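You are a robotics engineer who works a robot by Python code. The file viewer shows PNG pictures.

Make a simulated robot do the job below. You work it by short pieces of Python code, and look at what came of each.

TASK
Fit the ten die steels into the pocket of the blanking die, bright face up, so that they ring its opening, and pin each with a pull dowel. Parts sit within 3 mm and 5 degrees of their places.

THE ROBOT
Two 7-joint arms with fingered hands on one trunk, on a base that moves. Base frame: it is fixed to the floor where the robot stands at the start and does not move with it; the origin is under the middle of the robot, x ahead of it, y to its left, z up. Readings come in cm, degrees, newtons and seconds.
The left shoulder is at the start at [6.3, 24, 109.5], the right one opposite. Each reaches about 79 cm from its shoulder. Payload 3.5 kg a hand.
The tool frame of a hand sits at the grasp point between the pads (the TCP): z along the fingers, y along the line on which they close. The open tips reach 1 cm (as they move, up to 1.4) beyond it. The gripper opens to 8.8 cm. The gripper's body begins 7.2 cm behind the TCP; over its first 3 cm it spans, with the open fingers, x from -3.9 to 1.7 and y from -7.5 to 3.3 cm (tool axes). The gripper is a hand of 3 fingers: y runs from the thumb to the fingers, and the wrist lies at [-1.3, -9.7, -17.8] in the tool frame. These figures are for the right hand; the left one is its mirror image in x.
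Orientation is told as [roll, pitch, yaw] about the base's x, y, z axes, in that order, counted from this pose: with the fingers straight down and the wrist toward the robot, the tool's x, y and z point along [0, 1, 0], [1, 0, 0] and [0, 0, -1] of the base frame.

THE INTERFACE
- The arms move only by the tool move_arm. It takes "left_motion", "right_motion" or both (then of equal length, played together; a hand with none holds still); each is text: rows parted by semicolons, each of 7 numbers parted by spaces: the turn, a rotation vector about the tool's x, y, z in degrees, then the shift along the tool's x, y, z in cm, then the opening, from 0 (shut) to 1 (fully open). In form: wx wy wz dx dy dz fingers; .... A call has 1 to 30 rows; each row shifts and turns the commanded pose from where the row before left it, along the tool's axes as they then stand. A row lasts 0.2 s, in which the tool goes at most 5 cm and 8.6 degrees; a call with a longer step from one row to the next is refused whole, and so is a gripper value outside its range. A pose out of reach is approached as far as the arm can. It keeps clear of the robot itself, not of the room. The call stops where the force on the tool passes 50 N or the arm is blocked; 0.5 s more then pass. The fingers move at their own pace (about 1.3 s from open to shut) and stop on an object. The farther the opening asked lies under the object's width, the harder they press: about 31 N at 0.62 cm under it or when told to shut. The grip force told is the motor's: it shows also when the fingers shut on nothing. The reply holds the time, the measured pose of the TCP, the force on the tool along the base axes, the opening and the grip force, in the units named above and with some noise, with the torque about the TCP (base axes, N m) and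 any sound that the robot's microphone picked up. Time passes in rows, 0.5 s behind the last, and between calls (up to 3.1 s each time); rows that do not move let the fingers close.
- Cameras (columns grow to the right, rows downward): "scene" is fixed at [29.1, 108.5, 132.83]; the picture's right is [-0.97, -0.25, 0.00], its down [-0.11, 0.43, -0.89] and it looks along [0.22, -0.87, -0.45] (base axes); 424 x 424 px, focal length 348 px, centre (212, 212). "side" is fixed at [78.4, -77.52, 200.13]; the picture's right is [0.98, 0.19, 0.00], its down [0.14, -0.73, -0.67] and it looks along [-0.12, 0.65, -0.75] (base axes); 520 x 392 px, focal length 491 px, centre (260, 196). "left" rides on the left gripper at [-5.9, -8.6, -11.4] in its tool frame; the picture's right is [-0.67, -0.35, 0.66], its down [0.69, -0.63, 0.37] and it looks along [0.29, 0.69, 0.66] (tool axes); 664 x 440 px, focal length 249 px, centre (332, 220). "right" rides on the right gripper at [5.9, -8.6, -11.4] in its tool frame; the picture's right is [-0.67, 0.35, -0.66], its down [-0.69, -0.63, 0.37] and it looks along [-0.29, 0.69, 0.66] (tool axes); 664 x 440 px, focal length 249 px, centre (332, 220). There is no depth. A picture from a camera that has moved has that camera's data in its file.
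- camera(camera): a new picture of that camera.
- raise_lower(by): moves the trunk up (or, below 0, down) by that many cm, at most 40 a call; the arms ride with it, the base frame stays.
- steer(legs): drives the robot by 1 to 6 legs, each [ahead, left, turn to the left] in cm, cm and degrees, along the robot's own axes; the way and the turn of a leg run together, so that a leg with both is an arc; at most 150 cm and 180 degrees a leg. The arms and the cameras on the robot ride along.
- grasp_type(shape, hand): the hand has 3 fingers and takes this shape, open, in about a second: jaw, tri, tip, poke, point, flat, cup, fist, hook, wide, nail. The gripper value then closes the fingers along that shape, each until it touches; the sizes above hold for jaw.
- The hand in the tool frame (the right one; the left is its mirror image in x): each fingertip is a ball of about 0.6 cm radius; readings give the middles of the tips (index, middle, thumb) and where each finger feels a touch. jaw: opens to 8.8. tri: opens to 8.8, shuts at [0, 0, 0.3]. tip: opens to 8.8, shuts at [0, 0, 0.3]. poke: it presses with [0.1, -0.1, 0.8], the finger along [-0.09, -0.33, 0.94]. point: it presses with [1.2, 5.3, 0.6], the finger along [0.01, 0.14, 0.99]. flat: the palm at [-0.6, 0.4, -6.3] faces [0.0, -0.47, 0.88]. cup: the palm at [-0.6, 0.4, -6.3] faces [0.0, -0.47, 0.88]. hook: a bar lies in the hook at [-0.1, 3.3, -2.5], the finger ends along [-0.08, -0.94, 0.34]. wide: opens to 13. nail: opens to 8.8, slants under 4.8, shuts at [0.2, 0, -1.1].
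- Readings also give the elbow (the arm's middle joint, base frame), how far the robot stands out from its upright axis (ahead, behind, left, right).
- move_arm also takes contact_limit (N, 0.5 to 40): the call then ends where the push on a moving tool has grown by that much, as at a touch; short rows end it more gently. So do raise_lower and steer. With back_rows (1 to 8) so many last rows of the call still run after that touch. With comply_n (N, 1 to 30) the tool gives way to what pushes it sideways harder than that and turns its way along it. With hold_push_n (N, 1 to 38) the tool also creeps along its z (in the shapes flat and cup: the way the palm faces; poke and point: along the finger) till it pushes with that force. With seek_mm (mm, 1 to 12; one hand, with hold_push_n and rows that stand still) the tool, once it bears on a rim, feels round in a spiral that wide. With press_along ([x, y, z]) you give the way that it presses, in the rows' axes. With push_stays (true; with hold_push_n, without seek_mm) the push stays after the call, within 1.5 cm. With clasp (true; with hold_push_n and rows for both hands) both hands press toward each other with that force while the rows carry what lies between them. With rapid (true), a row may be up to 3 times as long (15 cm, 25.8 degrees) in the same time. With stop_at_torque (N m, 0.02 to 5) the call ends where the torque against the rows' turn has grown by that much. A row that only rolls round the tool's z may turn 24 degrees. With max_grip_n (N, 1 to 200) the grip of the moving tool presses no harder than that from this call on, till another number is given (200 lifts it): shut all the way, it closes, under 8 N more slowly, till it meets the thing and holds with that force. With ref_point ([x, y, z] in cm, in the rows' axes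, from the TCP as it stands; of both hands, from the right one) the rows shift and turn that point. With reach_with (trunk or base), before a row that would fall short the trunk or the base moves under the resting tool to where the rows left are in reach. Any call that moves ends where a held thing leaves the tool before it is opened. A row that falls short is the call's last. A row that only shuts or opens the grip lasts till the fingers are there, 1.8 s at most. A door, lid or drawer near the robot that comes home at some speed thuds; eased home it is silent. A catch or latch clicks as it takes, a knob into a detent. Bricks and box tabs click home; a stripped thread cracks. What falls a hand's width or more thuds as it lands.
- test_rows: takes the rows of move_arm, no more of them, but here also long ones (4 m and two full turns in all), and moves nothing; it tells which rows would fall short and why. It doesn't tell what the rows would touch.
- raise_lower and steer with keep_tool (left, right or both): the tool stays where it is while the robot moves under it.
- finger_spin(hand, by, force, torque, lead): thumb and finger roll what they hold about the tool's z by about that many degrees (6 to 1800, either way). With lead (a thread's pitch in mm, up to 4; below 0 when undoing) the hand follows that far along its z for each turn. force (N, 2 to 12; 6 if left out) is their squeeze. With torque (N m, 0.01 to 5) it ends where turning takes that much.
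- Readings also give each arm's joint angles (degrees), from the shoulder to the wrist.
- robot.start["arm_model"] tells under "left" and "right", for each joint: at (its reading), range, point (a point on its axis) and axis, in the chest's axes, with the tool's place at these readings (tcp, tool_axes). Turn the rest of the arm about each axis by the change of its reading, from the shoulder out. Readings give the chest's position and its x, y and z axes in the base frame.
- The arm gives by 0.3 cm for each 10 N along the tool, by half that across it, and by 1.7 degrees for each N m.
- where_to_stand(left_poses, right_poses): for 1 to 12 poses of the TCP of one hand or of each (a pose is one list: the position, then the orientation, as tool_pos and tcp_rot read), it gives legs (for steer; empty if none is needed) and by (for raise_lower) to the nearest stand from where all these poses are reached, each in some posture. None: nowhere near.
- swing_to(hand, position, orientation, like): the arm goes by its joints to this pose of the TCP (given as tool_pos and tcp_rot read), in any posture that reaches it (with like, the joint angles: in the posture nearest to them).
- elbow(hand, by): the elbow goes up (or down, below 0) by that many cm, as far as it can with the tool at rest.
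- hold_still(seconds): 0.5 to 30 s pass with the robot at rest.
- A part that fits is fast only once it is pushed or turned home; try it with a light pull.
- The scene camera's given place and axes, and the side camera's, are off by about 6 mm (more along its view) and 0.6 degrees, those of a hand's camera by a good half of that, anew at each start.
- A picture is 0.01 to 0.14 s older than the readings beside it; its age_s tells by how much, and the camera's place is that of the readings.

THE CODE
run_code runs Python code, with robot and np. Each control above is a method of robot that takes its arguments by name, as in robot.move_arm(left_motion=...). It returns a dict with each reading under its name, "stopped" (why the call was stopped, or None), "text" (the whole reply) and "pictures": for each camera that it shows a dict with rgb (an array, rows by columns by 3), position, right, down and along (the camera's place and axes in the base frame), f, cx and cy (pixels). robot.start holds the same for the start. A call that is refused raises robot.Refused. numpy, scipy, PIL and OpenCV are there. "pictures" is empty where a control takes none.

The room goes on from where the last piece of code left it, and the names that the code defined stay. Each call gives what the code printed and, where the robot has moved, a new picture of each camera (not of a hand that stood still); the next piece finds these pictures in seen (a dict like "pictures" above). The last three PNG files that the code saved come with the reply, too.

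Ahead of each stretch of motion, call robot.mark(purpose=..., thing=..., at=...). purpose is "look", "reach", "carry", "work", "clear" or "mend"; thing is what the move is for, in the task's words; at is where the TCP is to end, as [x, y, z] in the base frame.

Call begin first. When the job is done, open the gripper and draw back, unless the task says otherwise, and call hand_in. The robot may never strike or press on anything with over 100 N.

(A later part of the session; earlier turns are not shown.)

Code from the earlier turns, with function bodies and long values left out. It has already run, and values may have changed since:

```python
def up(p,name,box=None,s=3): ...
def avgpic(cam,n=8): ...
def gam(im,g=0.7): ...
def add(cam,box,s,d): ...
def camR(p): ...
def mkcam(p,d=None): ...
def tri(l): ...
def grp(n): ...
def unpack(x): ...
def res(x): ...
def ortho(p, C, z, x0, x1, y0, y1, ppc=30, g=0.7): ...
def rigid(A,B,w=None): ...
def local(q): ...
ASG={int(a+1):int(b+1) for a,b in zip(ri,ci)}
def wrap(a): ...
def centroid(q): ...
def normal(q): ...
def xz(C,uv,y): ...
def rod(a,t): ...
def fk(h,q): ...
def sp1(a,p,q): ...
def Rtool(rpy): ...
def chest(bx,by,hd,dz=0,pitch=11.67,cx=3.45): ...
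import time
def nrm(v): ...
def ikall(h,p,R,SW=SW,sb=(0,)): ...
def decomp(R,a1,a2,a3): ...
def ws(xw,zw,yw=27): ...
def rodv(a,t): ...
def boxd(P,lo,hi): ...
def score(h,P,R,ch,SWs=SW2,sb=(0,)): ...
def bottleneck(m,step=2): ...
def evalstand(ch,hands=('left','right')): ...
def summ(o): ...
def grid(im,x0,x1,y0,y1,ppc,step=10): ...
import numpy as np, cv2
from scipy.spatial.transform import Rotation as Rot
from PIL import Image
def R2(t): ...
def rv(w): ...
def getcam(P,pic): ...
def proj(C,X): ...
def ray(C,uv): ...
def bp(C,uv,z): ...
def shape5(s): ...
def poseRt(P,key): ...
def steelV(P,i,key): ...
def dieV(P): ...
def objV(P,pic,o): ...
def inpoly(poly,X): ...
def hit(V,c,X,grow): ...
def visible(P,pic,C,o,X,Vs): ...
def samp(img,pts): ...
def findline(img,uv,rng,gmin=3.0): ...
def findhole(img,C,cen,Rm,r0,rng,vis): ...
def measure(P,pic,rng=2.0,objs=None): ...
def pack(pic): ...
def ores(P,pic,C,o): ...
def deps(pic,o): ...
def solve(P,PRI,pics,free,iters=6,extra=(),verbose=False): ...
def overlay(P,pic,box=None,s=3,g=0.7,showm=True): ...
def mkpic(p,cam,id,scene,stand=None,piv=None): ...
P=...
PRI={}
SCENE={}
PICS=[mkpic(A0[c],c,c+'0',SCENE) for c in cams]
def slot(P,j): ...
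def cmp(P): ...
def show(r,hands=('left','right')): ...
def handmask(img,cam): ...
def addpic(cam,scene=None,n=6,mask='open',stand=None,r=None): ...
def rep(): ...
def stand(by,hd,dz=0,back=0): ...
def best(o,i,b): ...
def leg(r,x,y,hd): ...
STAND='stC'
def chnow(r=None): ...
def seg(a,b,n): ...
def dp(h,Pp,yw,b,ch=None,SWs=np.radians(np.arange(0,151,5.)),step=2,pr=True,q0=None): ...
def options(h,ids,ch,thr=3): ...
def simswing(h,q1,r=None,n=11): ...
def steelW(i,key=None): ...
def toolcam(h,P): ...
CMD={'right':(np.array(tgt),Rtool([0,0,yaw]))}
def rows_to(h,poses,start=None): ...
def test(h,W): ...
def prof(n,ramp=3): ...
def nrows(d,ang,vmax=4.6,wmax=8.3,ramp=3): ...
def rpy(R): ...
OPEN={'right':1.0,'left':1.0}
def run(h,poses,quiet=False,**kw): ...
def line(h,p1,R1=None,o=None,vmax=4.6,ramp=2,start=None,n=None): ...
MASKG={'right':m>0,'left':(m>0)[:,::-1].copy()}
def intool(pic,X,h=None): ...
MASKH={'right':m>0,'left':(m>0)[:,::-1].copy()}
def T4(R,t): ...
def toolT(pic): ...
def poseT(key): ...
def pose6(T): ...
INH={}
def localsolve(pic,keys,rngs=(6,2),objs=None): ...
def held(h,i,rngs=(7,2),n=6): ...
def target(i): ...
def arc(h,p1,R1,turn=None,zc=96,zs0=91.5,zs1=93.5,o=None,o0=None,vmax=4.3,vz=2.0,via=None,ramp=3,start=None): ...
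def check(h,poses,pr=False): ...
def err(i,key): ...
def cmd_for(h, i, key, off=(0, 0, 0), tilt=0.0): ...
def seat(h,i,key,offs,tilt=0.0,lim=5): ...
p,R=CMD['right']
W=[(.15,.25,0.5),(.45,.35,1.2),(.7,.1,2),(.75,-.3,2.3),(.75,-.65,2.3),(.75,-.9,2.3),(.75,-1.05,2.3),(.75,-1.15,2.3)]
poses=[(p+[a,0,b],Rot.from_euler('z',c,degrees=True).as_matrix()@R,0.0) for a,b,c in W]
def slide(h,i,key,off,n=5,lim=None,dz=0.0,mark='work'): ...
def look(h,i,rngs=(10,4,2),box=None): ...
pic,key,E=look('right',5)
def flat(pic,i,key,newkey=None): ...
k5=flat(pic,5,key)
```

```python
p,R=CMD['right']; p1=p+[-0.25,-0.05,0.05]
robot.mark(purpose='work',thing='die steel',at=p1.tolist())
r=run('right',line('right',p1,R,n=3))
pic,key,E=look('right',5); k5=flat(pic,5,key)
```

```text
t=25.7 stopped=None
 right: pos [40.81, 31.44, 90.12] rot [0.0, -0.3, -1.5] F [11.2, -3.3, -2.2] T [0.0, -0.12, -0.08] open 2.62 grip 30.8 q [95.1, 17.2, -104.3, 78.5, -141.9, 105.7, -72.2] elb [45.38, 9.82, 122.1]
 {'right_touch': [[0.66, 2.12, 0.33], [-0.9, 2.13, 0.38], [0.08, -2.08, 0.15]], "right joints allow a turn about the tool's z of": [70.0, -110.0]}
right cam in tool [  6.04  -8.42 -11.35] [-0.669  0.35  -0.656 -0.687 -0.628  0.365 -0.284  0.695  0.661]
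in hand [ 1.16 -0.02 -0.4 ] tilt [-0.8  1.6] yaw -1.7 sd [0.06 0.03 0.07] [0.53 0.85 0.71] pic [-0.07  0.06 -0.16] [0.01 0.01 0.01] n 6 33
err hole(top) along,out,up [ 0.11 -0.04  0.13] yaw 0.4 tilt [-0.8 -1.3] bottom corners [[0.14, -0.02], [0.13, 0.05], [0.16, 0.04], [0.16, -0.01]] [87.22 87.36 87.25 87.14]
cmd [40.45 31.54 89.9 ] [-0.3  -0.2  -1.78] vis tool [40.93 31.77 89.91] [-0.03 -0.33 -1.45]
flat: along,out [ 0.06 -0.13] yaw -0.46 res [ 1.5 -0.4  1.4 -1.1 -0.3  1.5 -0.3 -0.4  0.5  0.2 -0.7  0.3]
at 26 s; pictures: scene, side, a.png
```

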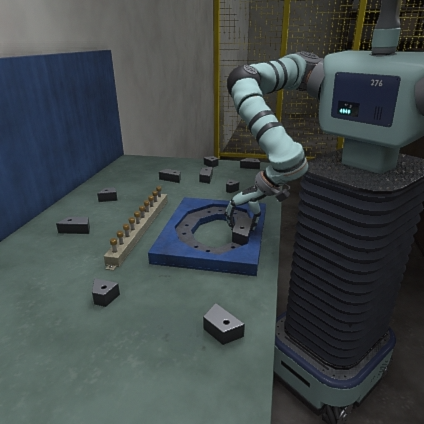

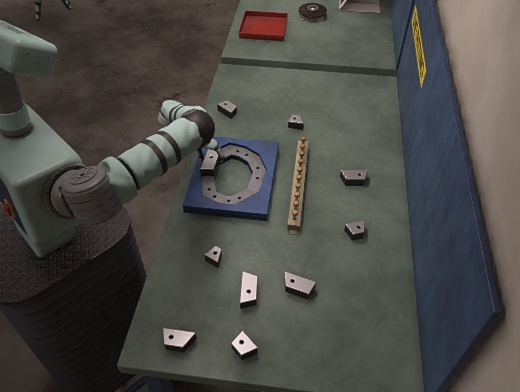

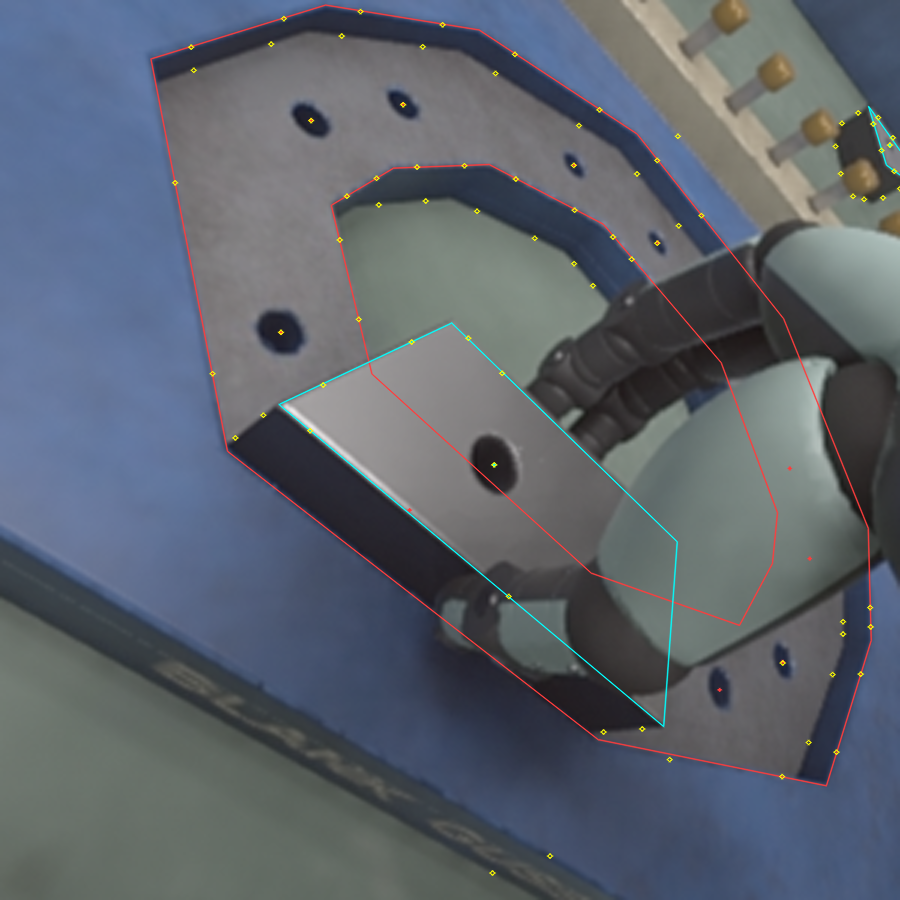

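```python
def grasp_pose(i,flip,h,depth=0.7):
    V,c,nr=steelW(i); Rg=Rtool([0,0,wrap(nr+flip)]); sg=1 if h=='right' else -1
    n=np.array([np.cos(np.radians(nr)),np.sin(np.radians(nr))]); mid=(V[:4,:2]@n).mean(); c=c+n*(mid-c@n)
    return np.r_[c,V[0,2]-depth]+Rg@[0.1*sg,0.08,0],Rg
def release(h,pre=None,o=0.62):
    p,R=CMD[h]; poses=[]
    if pre is not None:
        for d in pre: poses.append((p+d,R,OPEN[h]))
        p=poses[-1][0]
    poses+=[(p,R,o)]
    robot.mark(purpose='clear',thing='die steel',at=p.tolist())
    return run(h,poses)
r=release('right',[np.array([0.05,-0.15,0]),np.array([0.15,-0.2,0])]); print(r['right_fingertips'])
P['F5']=P[k5].copy(); SCENE[5]='F5'
m=MASKG['right']|MASKH['right']; MASKG={'right':m,'left':m[:,::-1].copy()}
def placed(h,i,show_=True):
    pic=addpic(h,stand=STAND,mask=MASKG[h]); localsolve(pic,[],(6,2),['die']+[k for k in SCENE if k!=i]); localsolve(pic,[SCENE[i]],(5,2),[i])
    E=np.linalg.inv(target(i))@poseT(SCENE[i]); print('placed',i,'along,out',np.round(E[:2,3],2),'yaw',round(np.degrees(np.arctan2(E[1,0],E[0,0])),2),np.round(ores(P,pic,getcam(P,pic),i),1))
    if show_: Image.fromarray(overlay(P,pic,((150,100,450,400) if h=='right' else (214,100,514,400)),3)).save('a.png')
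    return pic
pic=placed('right',5)
pg,Rg=grasp_pose(6,180,'right'); print(pg,rpy(Rg))
path=arc('right',pg,Rg,zc=95,zs0=92,zs1=90,o=0.72,o0=0.62); check('right',path,True)
```

```text
t=27.6 stopped=None
 right: pos [40.57, 31.52, 89.75] rot [-0.1, 0.0, -1.3] F [-1.1, 0.3, 0.6] T [-0.03, 0.01, -0.02] open 5.49 grip 0.1 q [94.7, 17.3, -104.3, 78.6, -141.9, 105.3, -72.0] elb [45.45, 9.89, 121.82]
 {"right joints allow a turn about the tool's z of": [70.0, -110.0]}
[[0.48, 3.45, 0.29], [-0.88, 3.4, 0.4], [-0.02, -3.54, 0.28]]
right cam in tool [  5.94  -8.55 -11.46] [-0.67   0.349 -0.655 -0.685 -0.63   0.365 -0.286  0.694  0.661]
placed 5 along,out [ 0.07 -0.15] yaw -0.12 [ 0.2 -0.2  1.5 -0.4 -0.5  0.8  0.7  0.4 -1.4 -0. ]
[75.0581245  -7.27316501 87.37150694] [   0.            0.         -101.66657276]
[40.6 31.3 90.6] [-0.3 -0.2 -1.8] 0.62
[41.3 30.6 92.4] [-0.3 -0.2 -3.8] 0.72
[43.2 28.4 94.3] [-0.3 -0.2 -9.3] 0.72
[45.8 25.5 95. ] [ -0.3  -0.2 -16.8] 0.72
[48.5 22.5 95. ] [ -0.2  -0.2 -24.5] 0.72
[51.1 19.5 95. ] [ -0.2  -0.1 -32.3] 0.72
[53.8 16.5 95. ] [ -0.2  -0.1 -40.1] 0.72
[56.5 13.5 95. ] [ -0.2  -0.1 -47.8] 0.72
[59.2 10.5 95. ] [ -0.1  -0.1 -55.6] 0.72
[61.8  7.5 95. ] [ -0.1  -0.1 -63.4] 0.72
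[64.5  4.5 95. ] [ -0.1  -0.1 -71.1] 0.72
[67.2  1.5 95. ] [ -0.1  -0.  -78.9] 0.72
[69.9 -1.5 94.4] [ -0.   -0.  -86.7] 0.72
[72.5 -4.4 92.8] [ -0.   -0.  -94.2] 0.72
[74.4 -6.5 91.2] [ -0.   -0.  -99.7] 0.72
[75.1 -7.3 89.5] [   0.     0.  -101.7] 0.72
[75.1 -7.3 88. ] [   0.     0.  -101.7] 0.72
[75.1 -7.3 87.4] [   0.     0.  -101.7] 0.72
18 rows: every row is in reach
at 28 s; pictures: scene, right, side, a.png
```

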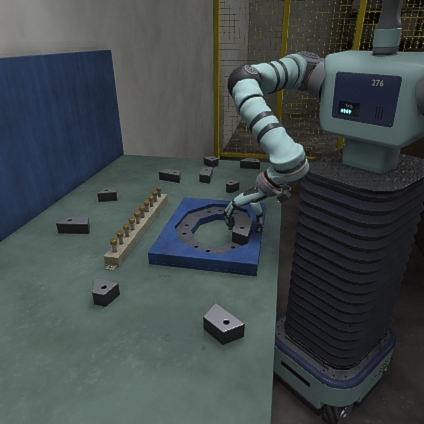

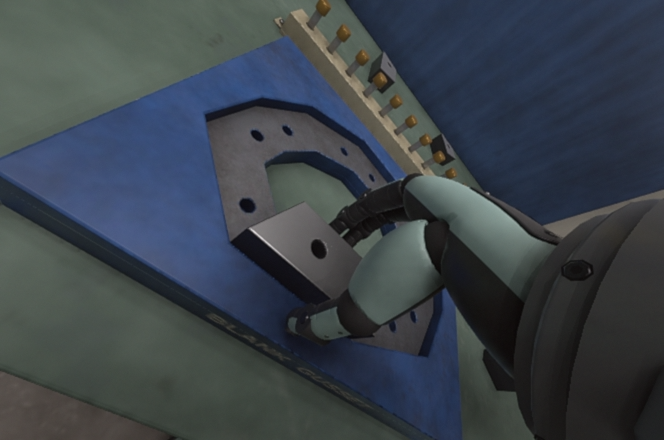

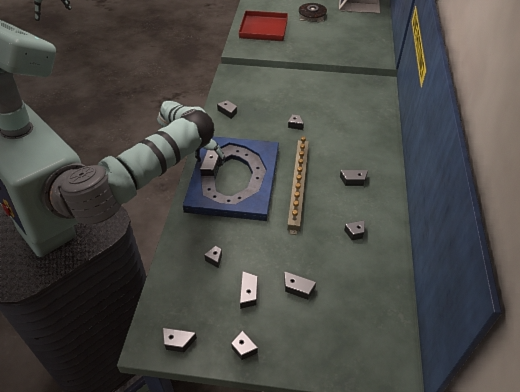

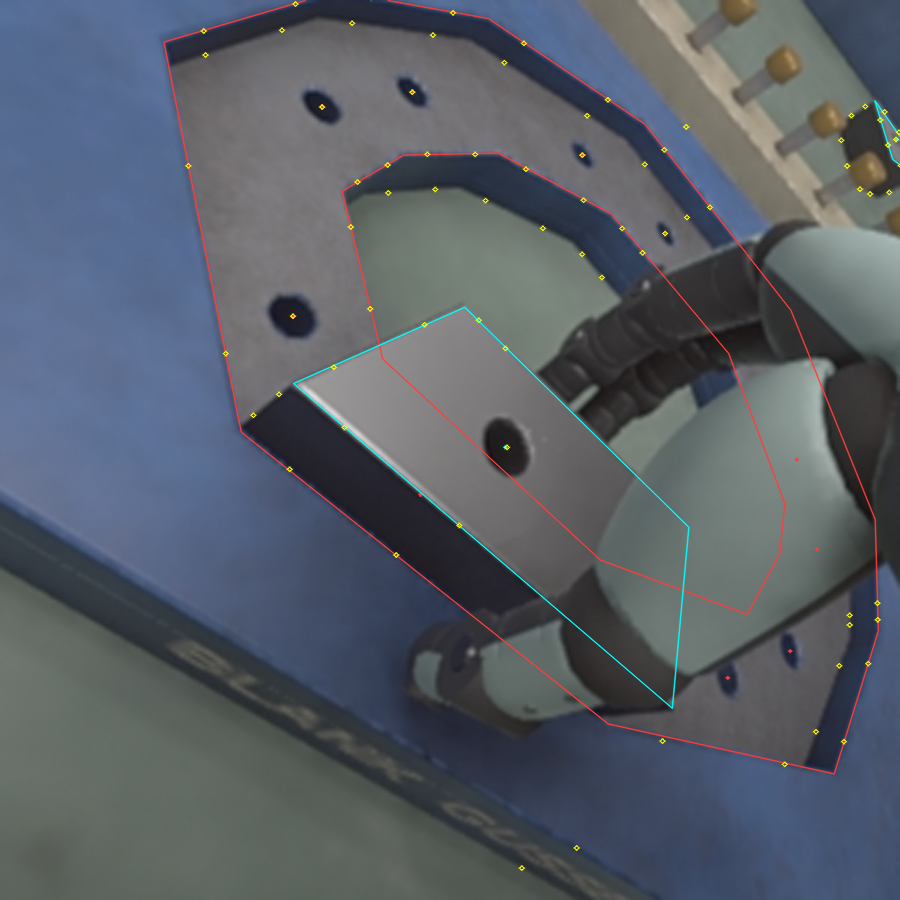

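```python
path=arc('right',pg,Rg,zc=95,zs0=92,zs1=91,o=0.72,o0=0.62)
robot.mark(purpose='reach',thing='die steel',at=pg.tolist())
r=run('right',path)
def at_grasp(h,i,flip):
    pic=addpic(h,stand=STAND,mask=MASKG[h]); localsolve(pic,[],(7,2)); localsolve(pic,[SCENE[i]],(3,2))
    Tt=toolT(pic); pg,Rg=grasp_pose(i,flip,h); d=pg-Tt[:3,3]; dy=wrap(rpy(Rg)[2]-rpy(Tt[:3,:3])[2])
    print('grasp error',np.round(d,2),'yaw',round(dy,2),'pic',np.round(P['pic_'+pic['id']][:3],2),'n',sum(m[1]==i for m in pic['M']),np.round(ores(P,pic,getcam(P,pic),i),1))
    Image.fromarray(overlay(P,pic,((150,100,450,400) if h=='right' else (214,100,514,400)),3)).save('a.png')
    return pic,d,dy,np.linalg.inv(T4(Rg,pg))@poseT(SCENE[i])
pic,d,dy,Tin=at_grasp('right',6,180)
```

```text
t=32.1 stopped=None
 right: pos [75.28, -7.03, 86.88] rot [-0.3, 0.1, -101.7] F [-0.6, 0.1, 0.2] T [-0.01, 0.02, 0.02] open 6.15 grip 0.0 q [71.9, 71.9, -104.0, 66.5, -115.1, 106.5, -51.4] elb [60.74, -15.71, 120.73]
 {"right joints allow a turn about the tool's z of": [190.0, -310.0]}
right cam in tool [  5.91  -8.62 -11.34] [-0.671  0.348 -0.654 -0.685 -0.628  0.368 -0.283  0.696  0.66 ]
grasp error [-0.25 -0.31  0.62] yaw -0.14 pic [-0.01 -0.03 -0.07] n 7 [ 1.   0.1 -0.5 -1.1 -0.1  2.1 -2.5  2.9 -1.6  0.2  0.  -0.2  0.4  0.7]
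at 32 s; pictures: scene, right, side, a.png
```

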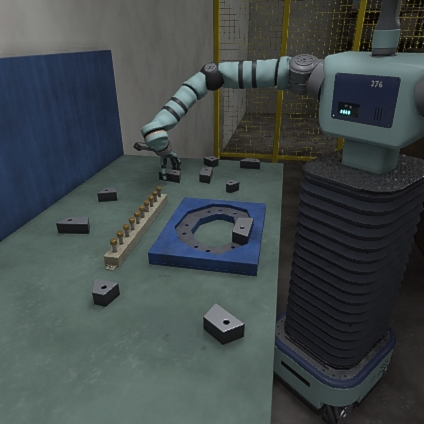

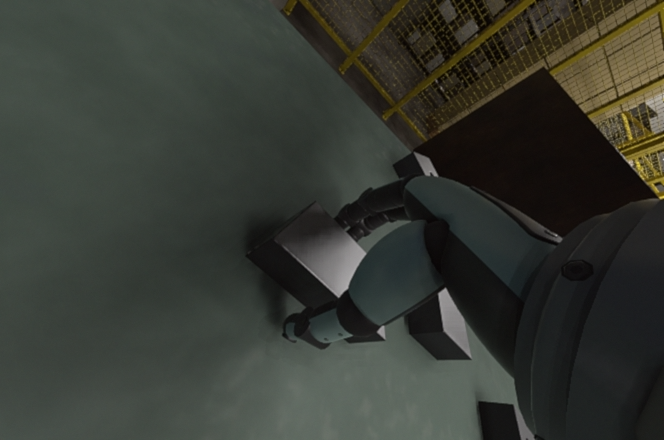

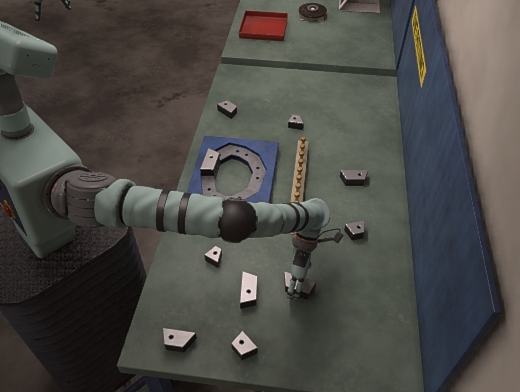

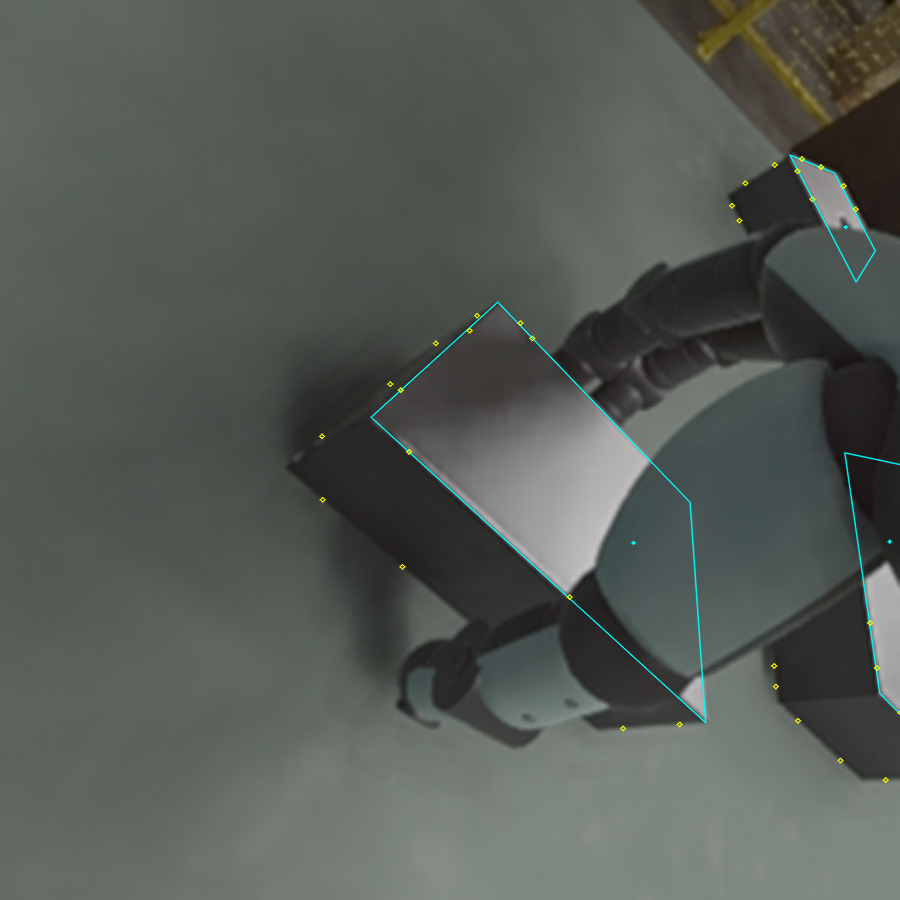

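```python
CMD['right']=(np.array([75.29,-7.0,86.83]),rv(np.radians([0.3,0.2,0]))@CMD['right'][1])
def run(h,poses,**kw):
    r=None
    chunks=[poses] if len(poses)<=30 else [poses[:kw.get('cut',len(poses)//2)],poses[kw.get('cut',len(poses)//2):]]
    kw.pop('cut',None)
    for ch in chunks:
        r=robot.move_arm(**{h+'_motion':rows_to(h,ch)},**kw)
        if r['stopped'] or any('short' in k for k in r):
            import re
            m=re.search(r'row (\d+)',str(r['stopped'] or [v for k,v in r.items() if 'short' in k])); k=min(int(m.group(1)) if m else len(ch),len(ch))
            pts=[(CMD[h][0],CMD[h][1],OPEN[h])]+list(ch[:k]); pm=np.array(r[h+'_tool_pos']); best=None
            for a,b in zip(pts[:-1],pts[1:]):
                for s in np.linspace(0,1,11):
                    q=a[0]+(np.array(b[0])-a[0])*s; d=np.linalg.norm(q-pm)
                    if best is None or d<=best[0]: best=(d,q,a[1]@rv(Rot.from_matrix(a[1].T@b[1]).as_rotvec()*s))
            CMD[h]=best[1:]; OPEN[h]=ch[k-1][2]; show(r,(h,)); return r
        OPEN[h]=ch[-1][2]; CMD[h]=(np.array(ch[-1][0],float),ch[-1][1]); show(r,(h,))
    return r
def pick_and_carry(h,i,d,dy,Tin,off,turn=None,via=None,zc=95.5,go=True):
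    p,R=CMD[h]; pg=p+d; Rg=Rtool([0,0,rpy(R)[2]+dy]); INH[h]=Tin.copy(); INH[h][2,3]+=0.05
    Tt=target(i)@T4(np.eye(3),off)@np.linalg.inv(INH[h])
    pre=line(h,pg,Rg,0.62,n=2)+[(pg,Rg,0.0)]
    path=arc(h,Tt[:3,3],Rtool([0,0,rpy(Tt[:3,:3])[2]]),turn=turn,zc=zc,zs0=90.5,zs1=94.0,o=0.0,o0=0.0,vz=1.7,start=(pg,Rg),via=via)
    ok=check(h,pre+path)
    if ok and go:
        robot.mark(purpose='reach',thing='die steel',at=pg.tolist()); r=run(h,pre)
        if r['stopped'] or r[h+'_grip_force']<15 or r[h+'_opening']<1.5: print('grip not as expected'); return r
        robot.mark(purpose='carry',thing='die steel',at=(Tt[:3,3]-[0,0,off[2]]).tolist()); return run(h,path)
r=pick_and_carry('right',6,d,dy,Tin,(-0.3,-0.35,3.6))
if r: pic,key,E=look('right',6)
```

```text
22 rows: every row is in reach
t=34.2 stopped=None
 right: pos [74.95, -7.45, 87.59] rot [-0.3, 0.1, -101.6] F [1.0, -1.0, 0.0] T [0.05, -0.06, 0.07] open 3.17 grip 31.0 q [72.7, 73.5, -104.2, 68.8, -115.5, 107.0, -50.9] elb [60.59, -16.51, 121.93]
 {'right_touch': [[0.26, 1.97, 0.25], [-0.95, 2.11, 0.36], [-0.01, -2.17, 0.27]], "right joints allow a turn about the tool's z of": [190.0, -310.0]}
t=39.0 stopped=None
 right: pos [42.54, 23.4, 93.43] rot [0.0, 0.3, 20.2] F [0.6, 0.9, -8.5] T [0.0, -0.01, -0.01] open 2.78 grip 31.1 q [100.3, 37.3, -108.9, 113.3, -150.6, 97.5, -70.3] elb [52.58, 3.76, 127.54]
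 {'right_touch': [[-0.01, 2.0, 0.34], [-1.08, 2.04, 0.27], [-0.4, -2.26, 0.16]], "right joints allow a turn about the tool's z of": [280.0, -230.0]}
right cam in tool [  5.86  -8.55 -11.34] [-0.669  0.347 -0.657 -0.685 -0.63   0.365 -0.287  0.695  0.659]
in hand [-1.61 -0.76 -1.58] tilt [-8.2 -3.8] yaw -3.2 sd [0.02 0.02 0.03] [0.2  0.27 0.36] pic [-0.03  0.04 -0.1 ] [0.   0.01 0.01] n 7 31
err hole(top) along,out,up [-0.03  0.43  4.68] yaw 2.93 tilt [-8.3  3.7] bottom corners [[0.36, 0.08], [0.26, 0.53], [0.43, 0.51], [0.51, 0.19]] [91.27 92.54 92.73 91.83]
cmd [42.75 23.47 93.13] [ 0.    0.   20.36] vis tool [42.6  23.5  93.29] [ 0.06  0.21 20.15]
at 39 s; pictures: scene, right, side, a.png
```

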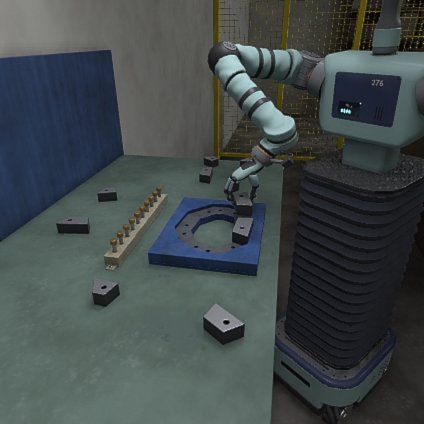

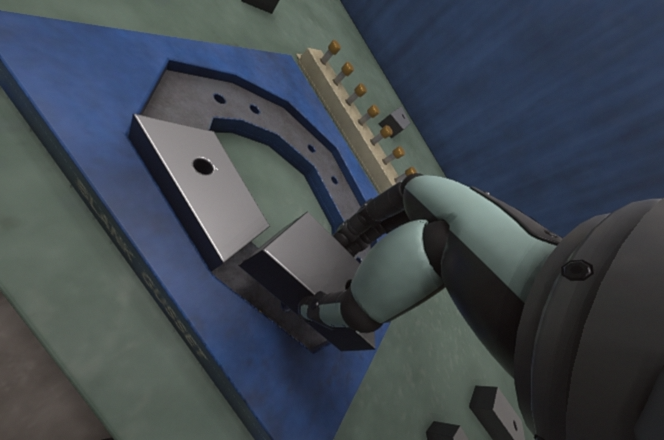

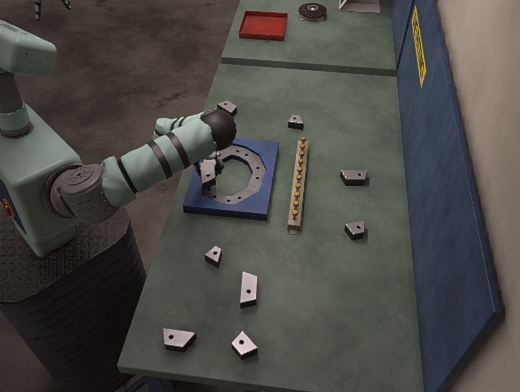

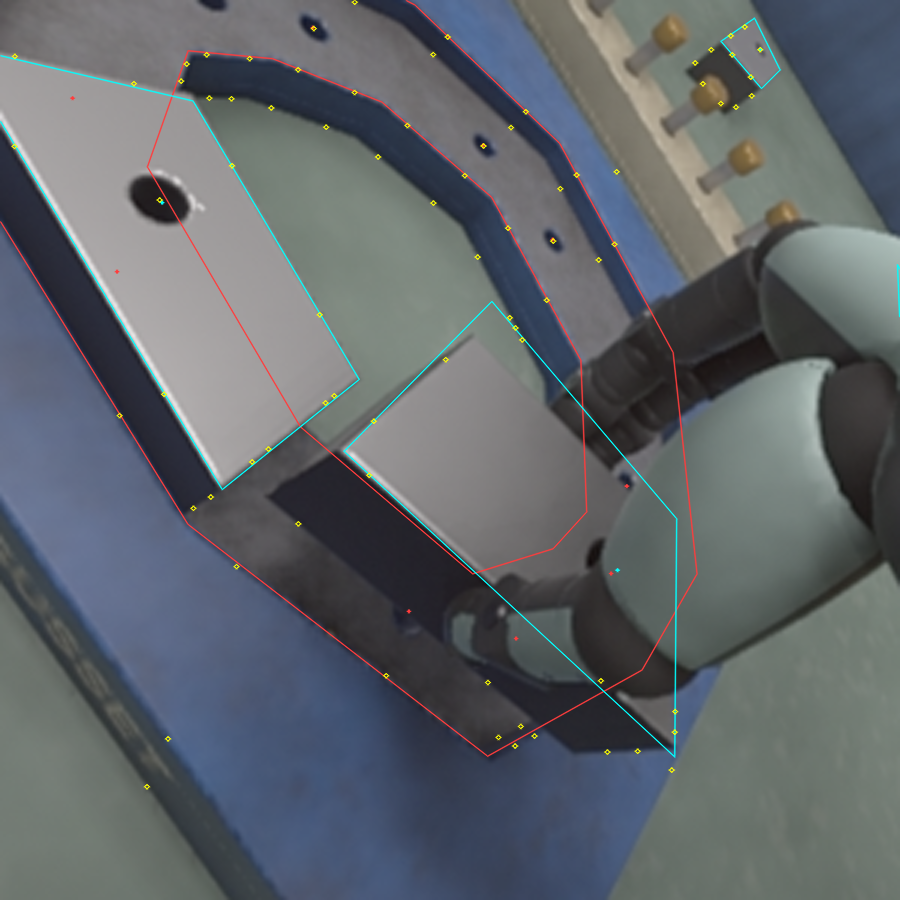

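```python
def coarse(pic,i,key,sd=(.3,.3,.06,.25,.06,.06),N=500,iters=9,seed=0):
    rng=np.random.default_rng(seed); C=getcam(P,pic); img=np.sqrt(np.maximum(pic['img'],0))*12
    img=np.concatenate([img.mean(-1,keepdims=True),2.5*(img-img.mean(-1,keepdims=True))],-1).astype(np.float32)
    p0=P[key].copy(); V=steelV(P,i,key); Vs={o:objV(P,pic,o) for o in pic['scene']}; R0,t0=poseRt(P,key); L=(V-t0)@R0
    cen=V[:8].mean(0); E=[];fv=[]
    for k in range(4):
        k2=(k+1)%4; E.append((k,k2)); m=np.cross(V[k2]-V[k],V[k+4]-V[k]); m*=-np.sign(m@(cen-V[k])); f=nrm(m)@nrm(C['c']-(V[k]+V[k2])/2); fv.append(f>0)
        if f>0.1: E.append((k+4,k2+4))
    E+=[(k,k+4) for k in range(4) if fv[k]!=fv[k-1]]
    X=[];T=[];ID=[]
    for n,(a,b) in enumerate(E):
        m=max(4,int(np.linalg.norm(V[a]-V[b])*3)); s=np.linspace(.06,.94,m)[:,None]; ok=visible(P,pic,C,i,V[a]+(V[b]-V[a])*s,Vs)
        if ok.sum()>=2: X.append((L[a]+(L[b]-L[a])*s)[ok]); T.append(np.tile(nrm(L[b]-L[a]),(ok.sum(),1))); ID+=[len(X)-1]*ok.sum()
    th=np.linspace(0,2*np.pi,12,endpoint=False); Xh=0.53*np.c_[np.cos(th),np.sin(th),0*th]; ok=visible(P,pic,C,i,Xh@R0.T+t0,Vs)
    if ok.sum()>5: X.append(Xh[ok]); T.append(np.c_[-np.sin(th),np.cos(th),0*th][ok]); ID+=[len(X)-1]*ok.sum()
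    X=np.vstack(X);T=np.vstack(T);ID=np.array(ID); Wm=np.array([(ID==k)/np.sqrt((ID==k).sum()) for k in range(ID.max()+1)])
    piv=L[:4].mean(0)-[0,0,.9]; sd=np.array(sd); mu=np.zeros(6); cov=np.diag(sd**2)
    def sc(D,w):
        R=Rot.from_rotvec(D[:,[4,5,2]]).as_matrix(); Xl=np.einsum('nij,mj->nmi',R,X-piv)+piv+D[:,None,[0,1,3]]
        uv=proj(C,Xl@R0.T+t0); t=nrm(proj(C,(Xl+0.05*np.einsum('nij,mj->nmi',R,T))@R0.T+t0)-uv); n=t[...,::-1]*[-1,1]
        im=cv2.GaussianBlur(img,(0,0),w*0.6); g=samp(im,uv+n*w)-samp(im,uv-n*w); m=np.linalg.norm(g,axis=-1,keepdims=True); g=g/(m+14)
        return np.linalg.norm(np.einsum('km,nmc->nkc',Wm,g),axis=-1).sum(1)-0.08*((D/sd)**2).sum(1)
    for it in range(iters):
        D=rng.multivariate_normal(mu,cov,N*(4 if it==0 else 1)); D[0]=mu; s=sc(D,max(0.8,2.5*0.8**it)); b=D[np.argsort(-s)[:40]]; mu=b.mean(0); cov=np.cov(b.T)*1.3+np.diag((sd*0.03)**2)
    R=Rot.from_rotvec(mu[[4,5,2]]).as_matrix(); Tn=T4(R0,t0)@T4(R,piv-R@piv+mu[[0,1,3]])
    return pose6(Tn),s.max()
def fitheld(pic,h,i,key,Tin,sd=(.3,.3,.06,.25,.06,.06)):
    p0=pose6(toolT(pic)@Tin); res=[]
    for seed in range(3):
        P[key]=p0.copy(); res.append(coarse(pic,i,key,sd,seed=seed))
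    P[key]=max(res,key=lambda a:a[1])[0]; PRI[key]=(P[key].copy(),np.array([.2,.2,.03,.2,.03,.03]))
    s=localsolve(pic,[key],(2,1.5),[i]); localsolve(pic,[key],(1.5,))
    INH[h]=np.linalg.inv(toolT(pic))@poseT(key); T=INH[h]
    print('scores',np.round([a[1] for a in res],1),'in hand',np.round(T[:3,3],2),'tilt',np.round(np.degrees(T[:2,2]),1),'yaw',np.round(np.degrees(np.arctan2(T[1,0],T[0,0])),1),'sd',np.round(s[key][[0,1,3]],2),np.round(np.degrees(s[key][[2,4,5]]),2),'pic',np.round(P['pic_'+pic['id']][:3],2),'n',sum(m[1]==i for m in pic['M']),sum(m[1]=='die' for m in pic['M']),'res',np.round(ores(P,pic,getcam(P,pic),i),1))
def held(h,i,rngs=None,n=6):
    key=f'H{len(PICS)}'; sc=dict(SCENE); sc[i]=key
    pic=addpic(h,scene=sc,stand=STAND,mask=MASKH[h],n=n)
    P[key]=pose6(toolT(pic)@INH[h]); localsolve(pic,[],(5,2),['die']+[k for k in sc if k!=i])
    fitheld(pic,h,i,key,INH[h]); return pic,key
print(np.round(Tin,2))
fitheld(pic,'right',6,key,Tin); E=err(6,key)
Image.fromarray(overlay(P,pic,(100,60,420,380),4)).save('a.png')
SD=solve(P,PRI,PICS,list(P),verbose=True,iters=4); rep(); cmp(P); err(5,'F5'); E=err(6,key)
```

```text
[[ 1.   -0.    0.   -1.79]
 [-0.   -1.    0.   -0.1 ]
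 [ 0.    0.   -1.   -0.7 ]
 [ 0.    0.    0.    1.  ]]
scores [11.4 11.4 11.4] in hand [-2.14 -0.1  -0.5 ] tilt [1.  0.2] yaw 1.2 sd [0.02 0.01 0.03] [0.2  0.28 0.36] pic [-0.02  0.04 -0.09] n 7 30 res [ 0.2  0.2  0.4  0.5 -0.2  1.4  0.3  1.  -0.2  0.1 -0.8  0.   0.9  0.7]
err hole(top) along,out,up [-0.57 -0.22  3.61] yaw -1.34 tilt [ 1.  -0.5] bottom corners [[-0.57, -0.13], [-0.58, -0.34], [-0.67, -0.32], [-0.67, -0.17]] [90.8  90.65 90.63 90.74]
n 2078 med 0.49 >3: 0.036 step 0.0136
[85.05 87.16 88.24  3.07]
scene [ 0.22 -0.27 -0.44] [-0.11 -0.18  0.34] [0.13 0.11 0.12]
side [-0.15 -0.49  0.25] [-0.04 -0.12 -0.02] [0.13 0.13 0.12]
left [-0.05 -0.1   1.14] [ 0.11  0.45 -0.08] [0.11 0.08 0.11]
right [-0.1  -0.02 -0.14] [0.61 0.27 0.17] [0.08 0.05 0.08]
pic_right13 [ 0.   -0.03 -0.  ] [-0.02 -0.05 -0.11]
pic_right14 [-0.03 -0.04  0.08] [-0.05  0.04 -0.04]
pic_right15 [-0.06  0.04 -0.12] [-0.02 -0.03 -0.03]
pic_right16 [ 0.03  0.03 -0.13] [-0.01 -0.07 -0.04]
pic_right17 [-0.01 -0.   -0.03] [ 0.04  0.2  -0.  ]
pic_right18 [-0.01  0.03 -0.06] [0.11 0.06 0.05]
1 2 81.8 slot [-3.64  2.12  1.31 -1.42] [ 2.13  2.16 -2.09 -2.06] steel [-3.6   1.99  1.24 -1.4   2.06 -2.04]
2 10 60.2 slot [-2.26  3.64  2.44 -1.45] [ 2.16  2.16 -2.09 -2.09] steel [-2.21  3.53  2.47 -1.43  2.02 -2.07]
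3 1 30.2 slot [-5.02  2.55  1.19 -3.93] [ 2.17  2.16 -2.09 -2.11] steel [-4.93  2.49  1.22 -3.85  2.04 -2.05]
4 7 -3.6 slot [-3.5   6.28  4.79 -2.26] [ 2.15  2.1  -2.09 -2.14] steel [-3.43  6.17  4.75 -2.21  2.04 -2.04]
5 3 -41.8 slot [-5.89  3.04  1.38 -4.48] [ 2.14  2.14 -2.09 -2.08] steel [-5.91  2.99  1.32 -4.41  2.03 -2.04]
6 8 -86.1 slot [-2.42  2.22  1.51 -0.65] [ 2.12  2.17 -2.12 -2.07] steel [-2.32  2.23  1.4  -0.66  2.03 -2.08]
7 4 -109.9 slot [-3.52  2.71  0.89 -2.43] [ 2.14  2.15 -2.09 -2.08] steel [-3.37  2.65  0.76 -2.44  2.02 -2.06]
8 6 -159.5 slot [-3.22  5.82  5.21 -1.19] [ 2.09  2.08 -2.03 -2.04] steel [-3.07  5.86  5.21 -1.17  2.03 -2.06]
9 5 179.8 slot [-6.18  3.97  2.54 -5.29] [ 2.03  2.1  -2.12 -2.04] steel [-6.    3.94  2.3  -5.23  2.05 -2.02]
10 9 137.8 slot [-2.79  5.69  3.47 -1.04] [ 2.09  2.13 -2.05 -2.01] steel [-2.64  5.57  3.43 -1.1   2.03 -2.05]
err hole(top) along,out,up [ 0.13 -0.11  0.  ] yaw 0.28 tilt [0. 0.] bottom corners [[0.12, -0.14], [0.12, -0.09], [0.14, -0.1], [0.14, -0.14]] [87.16 87.16 87.16 87.16]
err hole(top) along,out,up [-0.54 -0.22  3.59] yaw -1.55 tilt [ 1.  -0.3] bottom corners [[-0.54, -0.12], [-0.54, -0.36], [-0.66, -0.34], [-0.65, -0.17]] [90.81 90.65 90.64 90.76]
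at 39 s; pictures: a.png
```

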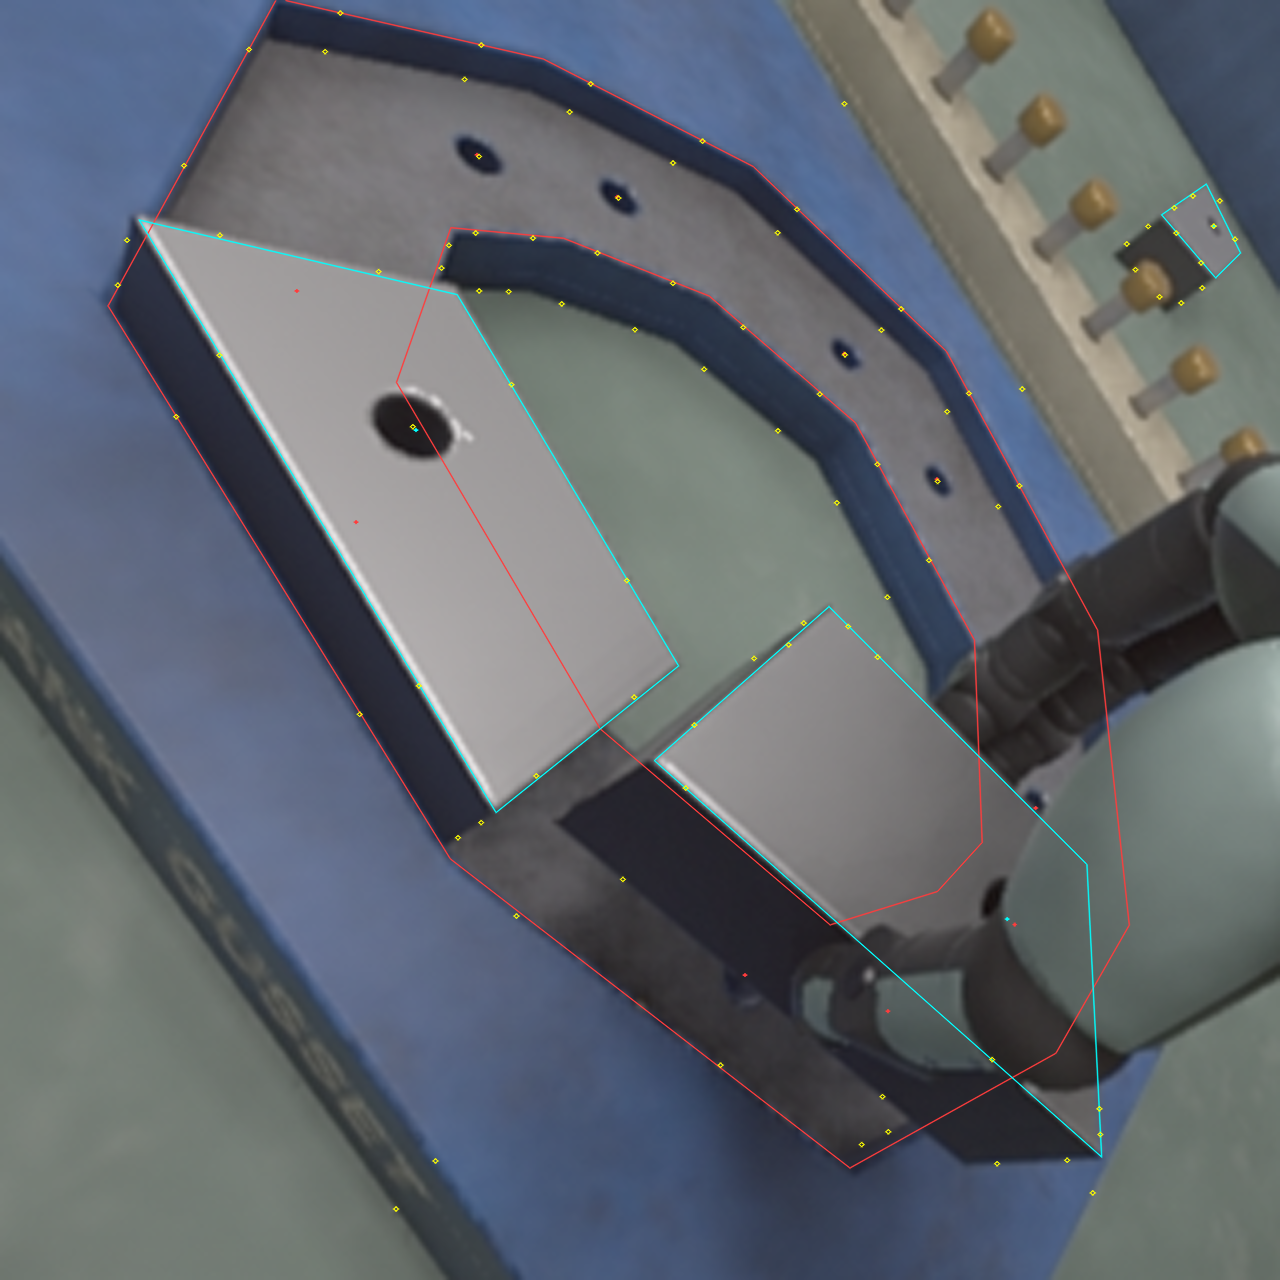

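```python
P['z']=np.r_[P['z'][:4],0.0,0.0]; PRI['z']=(P['z'].copy(),np.array([5,5,5,5,.3,.1]))
def poseRt(P,key):
    p=P[key]; z=P['z']
    if len(p)==3: return rv(np.array([0,0,p[2]])),np.array([p[0],p[1],(z[0] if key.startswith('T') else z[1]+z[4])+z[3]])
    return rv(np.array([p[4],p[5],0]))@rv(np.array([0,0,p[2]])),np.array([p[0],p[1],p[3]])
def steelV(P,i,key):
    q=shape5(P[f'sh{i}']); R,t=poseRt(P,key)
    L=np.vstack([np.c_[q[:4],np.zeros(4)],np.c_[q[:4],np.full(4,-P['z'][3])],[[0,0,P['z'][5]]]])
    return L@R.T+t
def target(i):
    q,th,l=slot(P,ASG[i]); return T4(rv(np.array([0,0,th])),[*q[4],P['z'][1]+P['z'][3]+P['z'][4]])
for pp in PICS:
    if pp['scene'][5].startswith('FH'): pp['scene'][5]='F5'
for c in ('side','scene'):
    sc=dict(SCENE); sc[6]=key; pp=addpic(c,scene=sc,n=8); measure(P,pp,1.5,[5]); print(c,len(pp['M']))
SD=solve(P,PRI,PICS,list(P),verbose=True,iters=5); print(np.round(P['z'],3),np.round(SD['z'],3)); err(5,'F5'); E=err(6,key)
for pp in PICS:
    if pp['scene'][5]=='F5' and 5 in pp['pk']: print(pp['id'],np.round(ores(P,pp,getcam(P,pp),5),1))
cmp(P)
```

```text
side 2
scene 7
n 2096 med 0.47 >3: 0.036 step 0.0152
[85.036 87.142 88.223  3.06   0.117  0.027] [0.114 0.114 0.114 0.005 0.013 0.009]
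err hole(top) along,out,up [ 0.12 -0.03  0.  ] yaw 0.06 tilt [0. 0.] bottom corners [[0.12, -0.04], [0.12, -0.03], [0.13, -0.03], [0.13, -0.04]] [87.26 87.26 87.26 87.26]
err hole(top) along,out,up [-0.52 -0.22  3.49] yaw -1.57 tilt [ 1.  -0.4] bottom corners [[-0.52, -0.12], [-0.52, -0.36], [-0.63, -0.34], [-0.63, -0.17]] [90.81 90.66 90.65 90.76]
right14 [ 0.9  0.9  1.4 -0.2  0.1  2.   0.8  1.3 -0.2 -0.2  0.3  0.   0.2  0.2]
right15 [ 0.9  0.9  1.5 -0.2  0.1  2.4 -0.2 -0.3  0.4  0.1  0.1  0.1]
right16 [ 0.8  0.6  1.7 -0.1 -0.1  1.2  0.3  0.  -0.4  0.4]
right18 [ 0.5  0.8  0.3 -0.6 -0.8  0.4  0.9  1.2 -1.1 -0.4  0.6  0.7 -0.5 -0.8]
side19 [ 5.   0.5  3.  -6.2]
scene20 [-0.6 -1.1 -0.  -0.6  0.4 -0.   0.3 -0.7 -0.6 -0.3 -0.1 -0.4 -0.5 -0.5]
1 2 81.8 slot [-3.65  2.12  1.31 -1.42] [ 2.13  2.16 -2.1  -2.07] steel [-3.6   1.98  1.24 -1.41  2.06 -2.05]
2 10 60.2 slot [-2.27  3.65  2.44 -1.45] [ 2.16  2.16 -2.09 -2.09] steel [-2.2   3.54  2.47 -1.42  2.03 -2.06]
3 1 30.1 slot [-5.02  2.55  1.19 -3.93] [ 2.18  2.16 -2.1  -2.11] steel [-4.94  2.48  1.22 -3.85  2.04 -2.05]
4 7 -3.7 slot [-3.5   6.28  4.79 -2.25] [ 2.15  2.11 -2.09 -2.14] steel [-3.42  6.17  4.75 -2.21  2.03 -2.05]
5 3 -41.8 slot [-5.88  3.04  1.38 -4.47] [ 2.13  2.14 -2.09 -2.09] steel [-5.86  3.03  1.35 -4.38  2.02 -2.04]
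6 8 -85.9 slot [-2.42  2.22  1.5  -0.66] [ 2.12  2.17 -2.13 -2.07] steel [-2.35  2.22  1.38 -0.68  2.05 -2.06]
7 4 -109.9 slot [-3.52  2.71  0.89 -2.44] [ 2.14  2.15 -2.09 -2.08] steel [-3.36  2.66  0.77 -2.42  2.03 -2.06]
8 6 -159.5 slot [-3.22  5.82  5.22 -1.18] [ 2.1   2.09 -2.04 -2.04] steel [-3.07  5.87  5.21 -1.16  2.03 -2.06]
9 5 179.7 slot [-6.19  3.97  2.54 -5.29] [ 2.03  2.11 -2.12 -2.04] steel [-5.99  3.92  2.29 -5.23  2.03 -2.03]
10 9 137.8 slot [-2.8   5.7   3.47 -1.03] [ 2.09  2.14 -2.06 -2.01] steel [-2.64  5.57  3.43 -1.1   2.03 -2.05]
at 39 s; pictures: none, as the robot has not moved
```

```python
P['hy']=np.array([2.13,2.08,0.06,2.04,2.05])
def structure(P):
    a,b,g,wo,wi=P['hy']; r=[]
    for i,j in ASG.items():
        q,th,l=slot(P,j); s=P[f'sh{i}']
        r+=list((l[:2,1]-a)/0.008)+list((l[2:4,1]+b)/0.008)+[(s[4]-wo)/0.008,(s[5]+wi)/0.008]
        for (o,n,sg) in ((0,3,1),(1,2,-1)):
            t=(l[o,0]-l[n,0])/(l[o,1]-l[n,1]); c=np.sqrt(1+t*t)
            r+=[(s[o]-(l[o,0]+t*(s[4]-l[o,1])+sg*g*c))/0.02,(s[n]-(l[n,0]+t*(s[5]-l[n,1])+sg*g*c))/0.02]
    return np.array(r)
EX=[(structure,['hy','out','inn','hol']+[f'sh{i}' for i in range(1,11)])]
def full(it=4):
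    global SD
    SD=solve(P,PRI,PICS,list(P),verbose=True,iters=it,extra=EX); print('z',np.round(P['z'],3),'hy',np.round(P['hy'],3),'struct rms',round(structure(P).std(),2))
t=time.time(); full(5); print(time.time()-t); cmp(P); err(5,'F5'); E=err(6,key); rep()
```

```text
n 2096 med 0.5 >3: 0.036 step 0.0037
z [85.029 87.144 88.24   3.061  0.117  0.028] hy [2.13  2.083 0.051 2.033 2.049] struct rms 0.6
13.189414501190186
1 2 82.0 slot [-3.67  2.09  1.28 -1.44] [ 2.13  2.14 -2.09 -2.08] steel [-3.57  2.01  1.24 -1.4   2.04 -2.05]
2 10 60.2 slot [-2.29  3.61  2.47 -1.48] [ 2.14  2.14 -2.09 -2.09] steel [-2.22  3.52  2.44 -1.43  2.03 -2.05]
3 1 30.1 slot [-5.04  2.52  1.23 -3.9 ] [ 2.14  2.13 -2.09 -2.09] steel [-4.96  2.45  1.2  -3.87  2.03 -2.05]
4 7 -3.6 slot [-3.5   6.26  4.8  -2.23] [ 2.14  2.13 -2.09 -2.09] steel [-3.42  6.17  4.76 -2.2   2.03 -2.05]
5 3 -41.7 slot [-5.91  3.06  1.35 -4.45] [ 2.13  2.13 -2.08 -2.08] steel [-5.83  2.97  1.31 -4.41  2.03 -2.04]
6 8 -85.8 slot [-2.41  2.31  1.43 -0.7 ] [ 2.13  2.14 -2.09 -2.08] steel [-2.32  2.24  1.39 -0.67  2.04 -2.05]
7 4 -110.1 slot [-3.43  2.76  0.83 -2.49] [ 2.13  2.13 -2.08 -2.08] steel [-3.36  2.66  0.78 -2.43  2.03 -2.05]
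8 6 -159.8 slot [-3.18  5.95  5.24 -1.21] [ 2.12  2.13 -2.08 -2.08] steel [-3.07  5.87  5.21 -1.17  2.03 -2.05]
9 5 -179.9 slot [-6.06  3.99  2.38 -5.28] [ 2.12  2.12 -2.07 -2.08] steel [-5.99  3.92  2.3  -5.23  2.03 -2.04]
10 9 138.2 slot [-2.77  5.7   3.44 -1.16] [ 2.12  2.12 -2.07 -2.07] steel [-2.66  5.58  3.4  -1.11  2.03 -2.05]
err hole(top) along,out,up [0.11 0.01 0.  ] yaw -0.27 tilt [0. 0.] bottom corners [[0.12, 0.03], [0.12, -0.01], [0.1, -0.0], [0.1, 0.03]] [87.26 87.26 87.26 87.26]
err hole(top) along,out,up [-0.5  -0.2   3.49] yaw -1.16 tilt [ 0.8 -0.4] bottom corners [[-0.51, -0.12], [-0.51, -0.3], [-0.59, -0.29], [-0.59, -0.16]] [90.81 90.67 90.66 90.76]
[85.03 87.14 88.24  3.06  0.12  0.03]
scene [ 0.17 -0.25 -0.44] [-0.11 -0.15  0.33] [0.13 0.11 0.12]
side [-0.21 -0.44  0.3 ] [-0.02 -0.09 -0.02] [0.13 0.13 0.12]
left [-0.06 -0.12  1.14] [ 0.09  0.45 -0.06] [0.1  0.08 0.1 ]
right [-0.1  -0.01 -0.13] [0.61 0.25 0.18] [0.08 0.05 0.08]
pic_right13 [ 0.   -0.03  0.01] [-0.01 -0.04 -0.11]
pic_right14 [-0.04 -0.04  0.09] [-0.05  0.05 -0.04]
pic_right15 [-0.06  0.04 -0.11] [-0.02 -0.02 -0.02]
pic_right16 [ 0.02  0.02 -0.11] [ 0.   -0.06 -0.02]
pic_right17 [-0.   -0.   -0.04] [ 0.04  0.21 -0.01]
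pic_right18 [-0.02  0.05 -0.05] [0.09 0.06 0.04]
at 39 s; pictures: none, as the robot has not moved
```

```python
def look(h,i,box=None):
    pic,key=held(h,i); E=err(i,key); print('cmd',np.round(CMD[h][0],2),np.round(rpy(CMD[h][1]),2),'vis tool',np.round(toolT(pic)[:3,3],2),np.round(rpy(toolT(pic)[:3,:3]),2))
    Image.fromarray(overlay(P,pic,box or ((120,70,440,390) if h=='right' else (224,70,544,390)),3)).save('a.png'); return pic,key,E
def flat(pic,i,key):
    k=f'F{key}'; P[k]=P[key][:3].copy(); pic['scene'][i]=k
    for rng in (2,1.5):
        measure(P,pic,rng,[i]); sd=solve(P,PRI,[pic],[k],iters=5)
    r_=ores(P,pic,getcam(P,pic),i); E=np.linalg.inv(target(i))@poseT(k)
    print('flat: along,out',np.round(E[:2,3],2),'yaw',round(np.degrees(np.arctan2(E[1,0],E[0,0])),2),'res',np.round(r_,1)); return k
r=seat('right',6,key,[(-.15,-.35,3.4),(-.08,-.38,2.95),(-.08,-.38,2.45),(-.08,-.38,1.95),(-.08,-.38,1.45),(-.08,-.38,1.0),(-.08,-.38,.6),(-.05,-.28,.35),(0,-.1,.22),(0,.06,.12),(0,.14,0),(0,.14,-.12)],tilt=0.7,lim=10)
pic,key,E=look('right',6); k=flat(pic,6,key)
```

```text
t=41.6 stopped=None
 right: pos [42.06, 23.7, 89.94] rot [0.4, -0.2, 21.5] F [2.4, 0.7, -6.5] T [0.02, 0.02, -0.01] open 2.81 grip 31.1 q [98.7, 33.0, -113.1, 110.2, -152.2, 93.1, -65.4] elb [51.05, 5.4, 125.98]
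 {'right_touch': [[-0.02, 2.03, 0.37], [-1.11, 2.01, 0.31], [-0.43, -2.19, 0.24]], "right joints allow a turn about the tool's z of": [280.0, -30.0]}
right cam in tool [  5.93  -8.56 -11.28] [-0.67   0.348 -0.656 -0.685 -0.631  0.365 -0.286  0.694  0.661]
scores [10.2 10.2 10.2] in hand [-2.2   0.   -0.37] tilt [ 3.1 -0.8] yaw 3.0 sd [0.02 0.01 0.03] [0.25 0.33 0.54] pic [0.05 0.07 0.05] n 6 27 res [ 0.4  0.1  0.6 -0.9 -0.6  0.6 -0.1  0.5 -0.6  0.3  0.5 -0.8]
err hole(top) along,out,up [-0.06 -0.03 -0.1 ] yaw -1.79 tilt [2.7 1. ] bottom corners [[-0.14, 0.0], [-0.15, -0.27], [-0.28, -0.25], [-0.27, -0.05]] [87.27 86.85 86.96 87.26]
cmd [42.21 23.83 89.54] [ 0.59 -0.25 21.52] vis tool [42.12 23.87 89.87] [ 0.37 -0.22 21.4 ]
flat: along,out [-0.01  0.06] yaw -0.17 res [ 0.9  0.5 -2.2 -0.4  1.   1.7 -0.5  0.4 -0.   0.2 -2.5 -5.4]
at 42 s; pictures: scene, right, side, a.png
```

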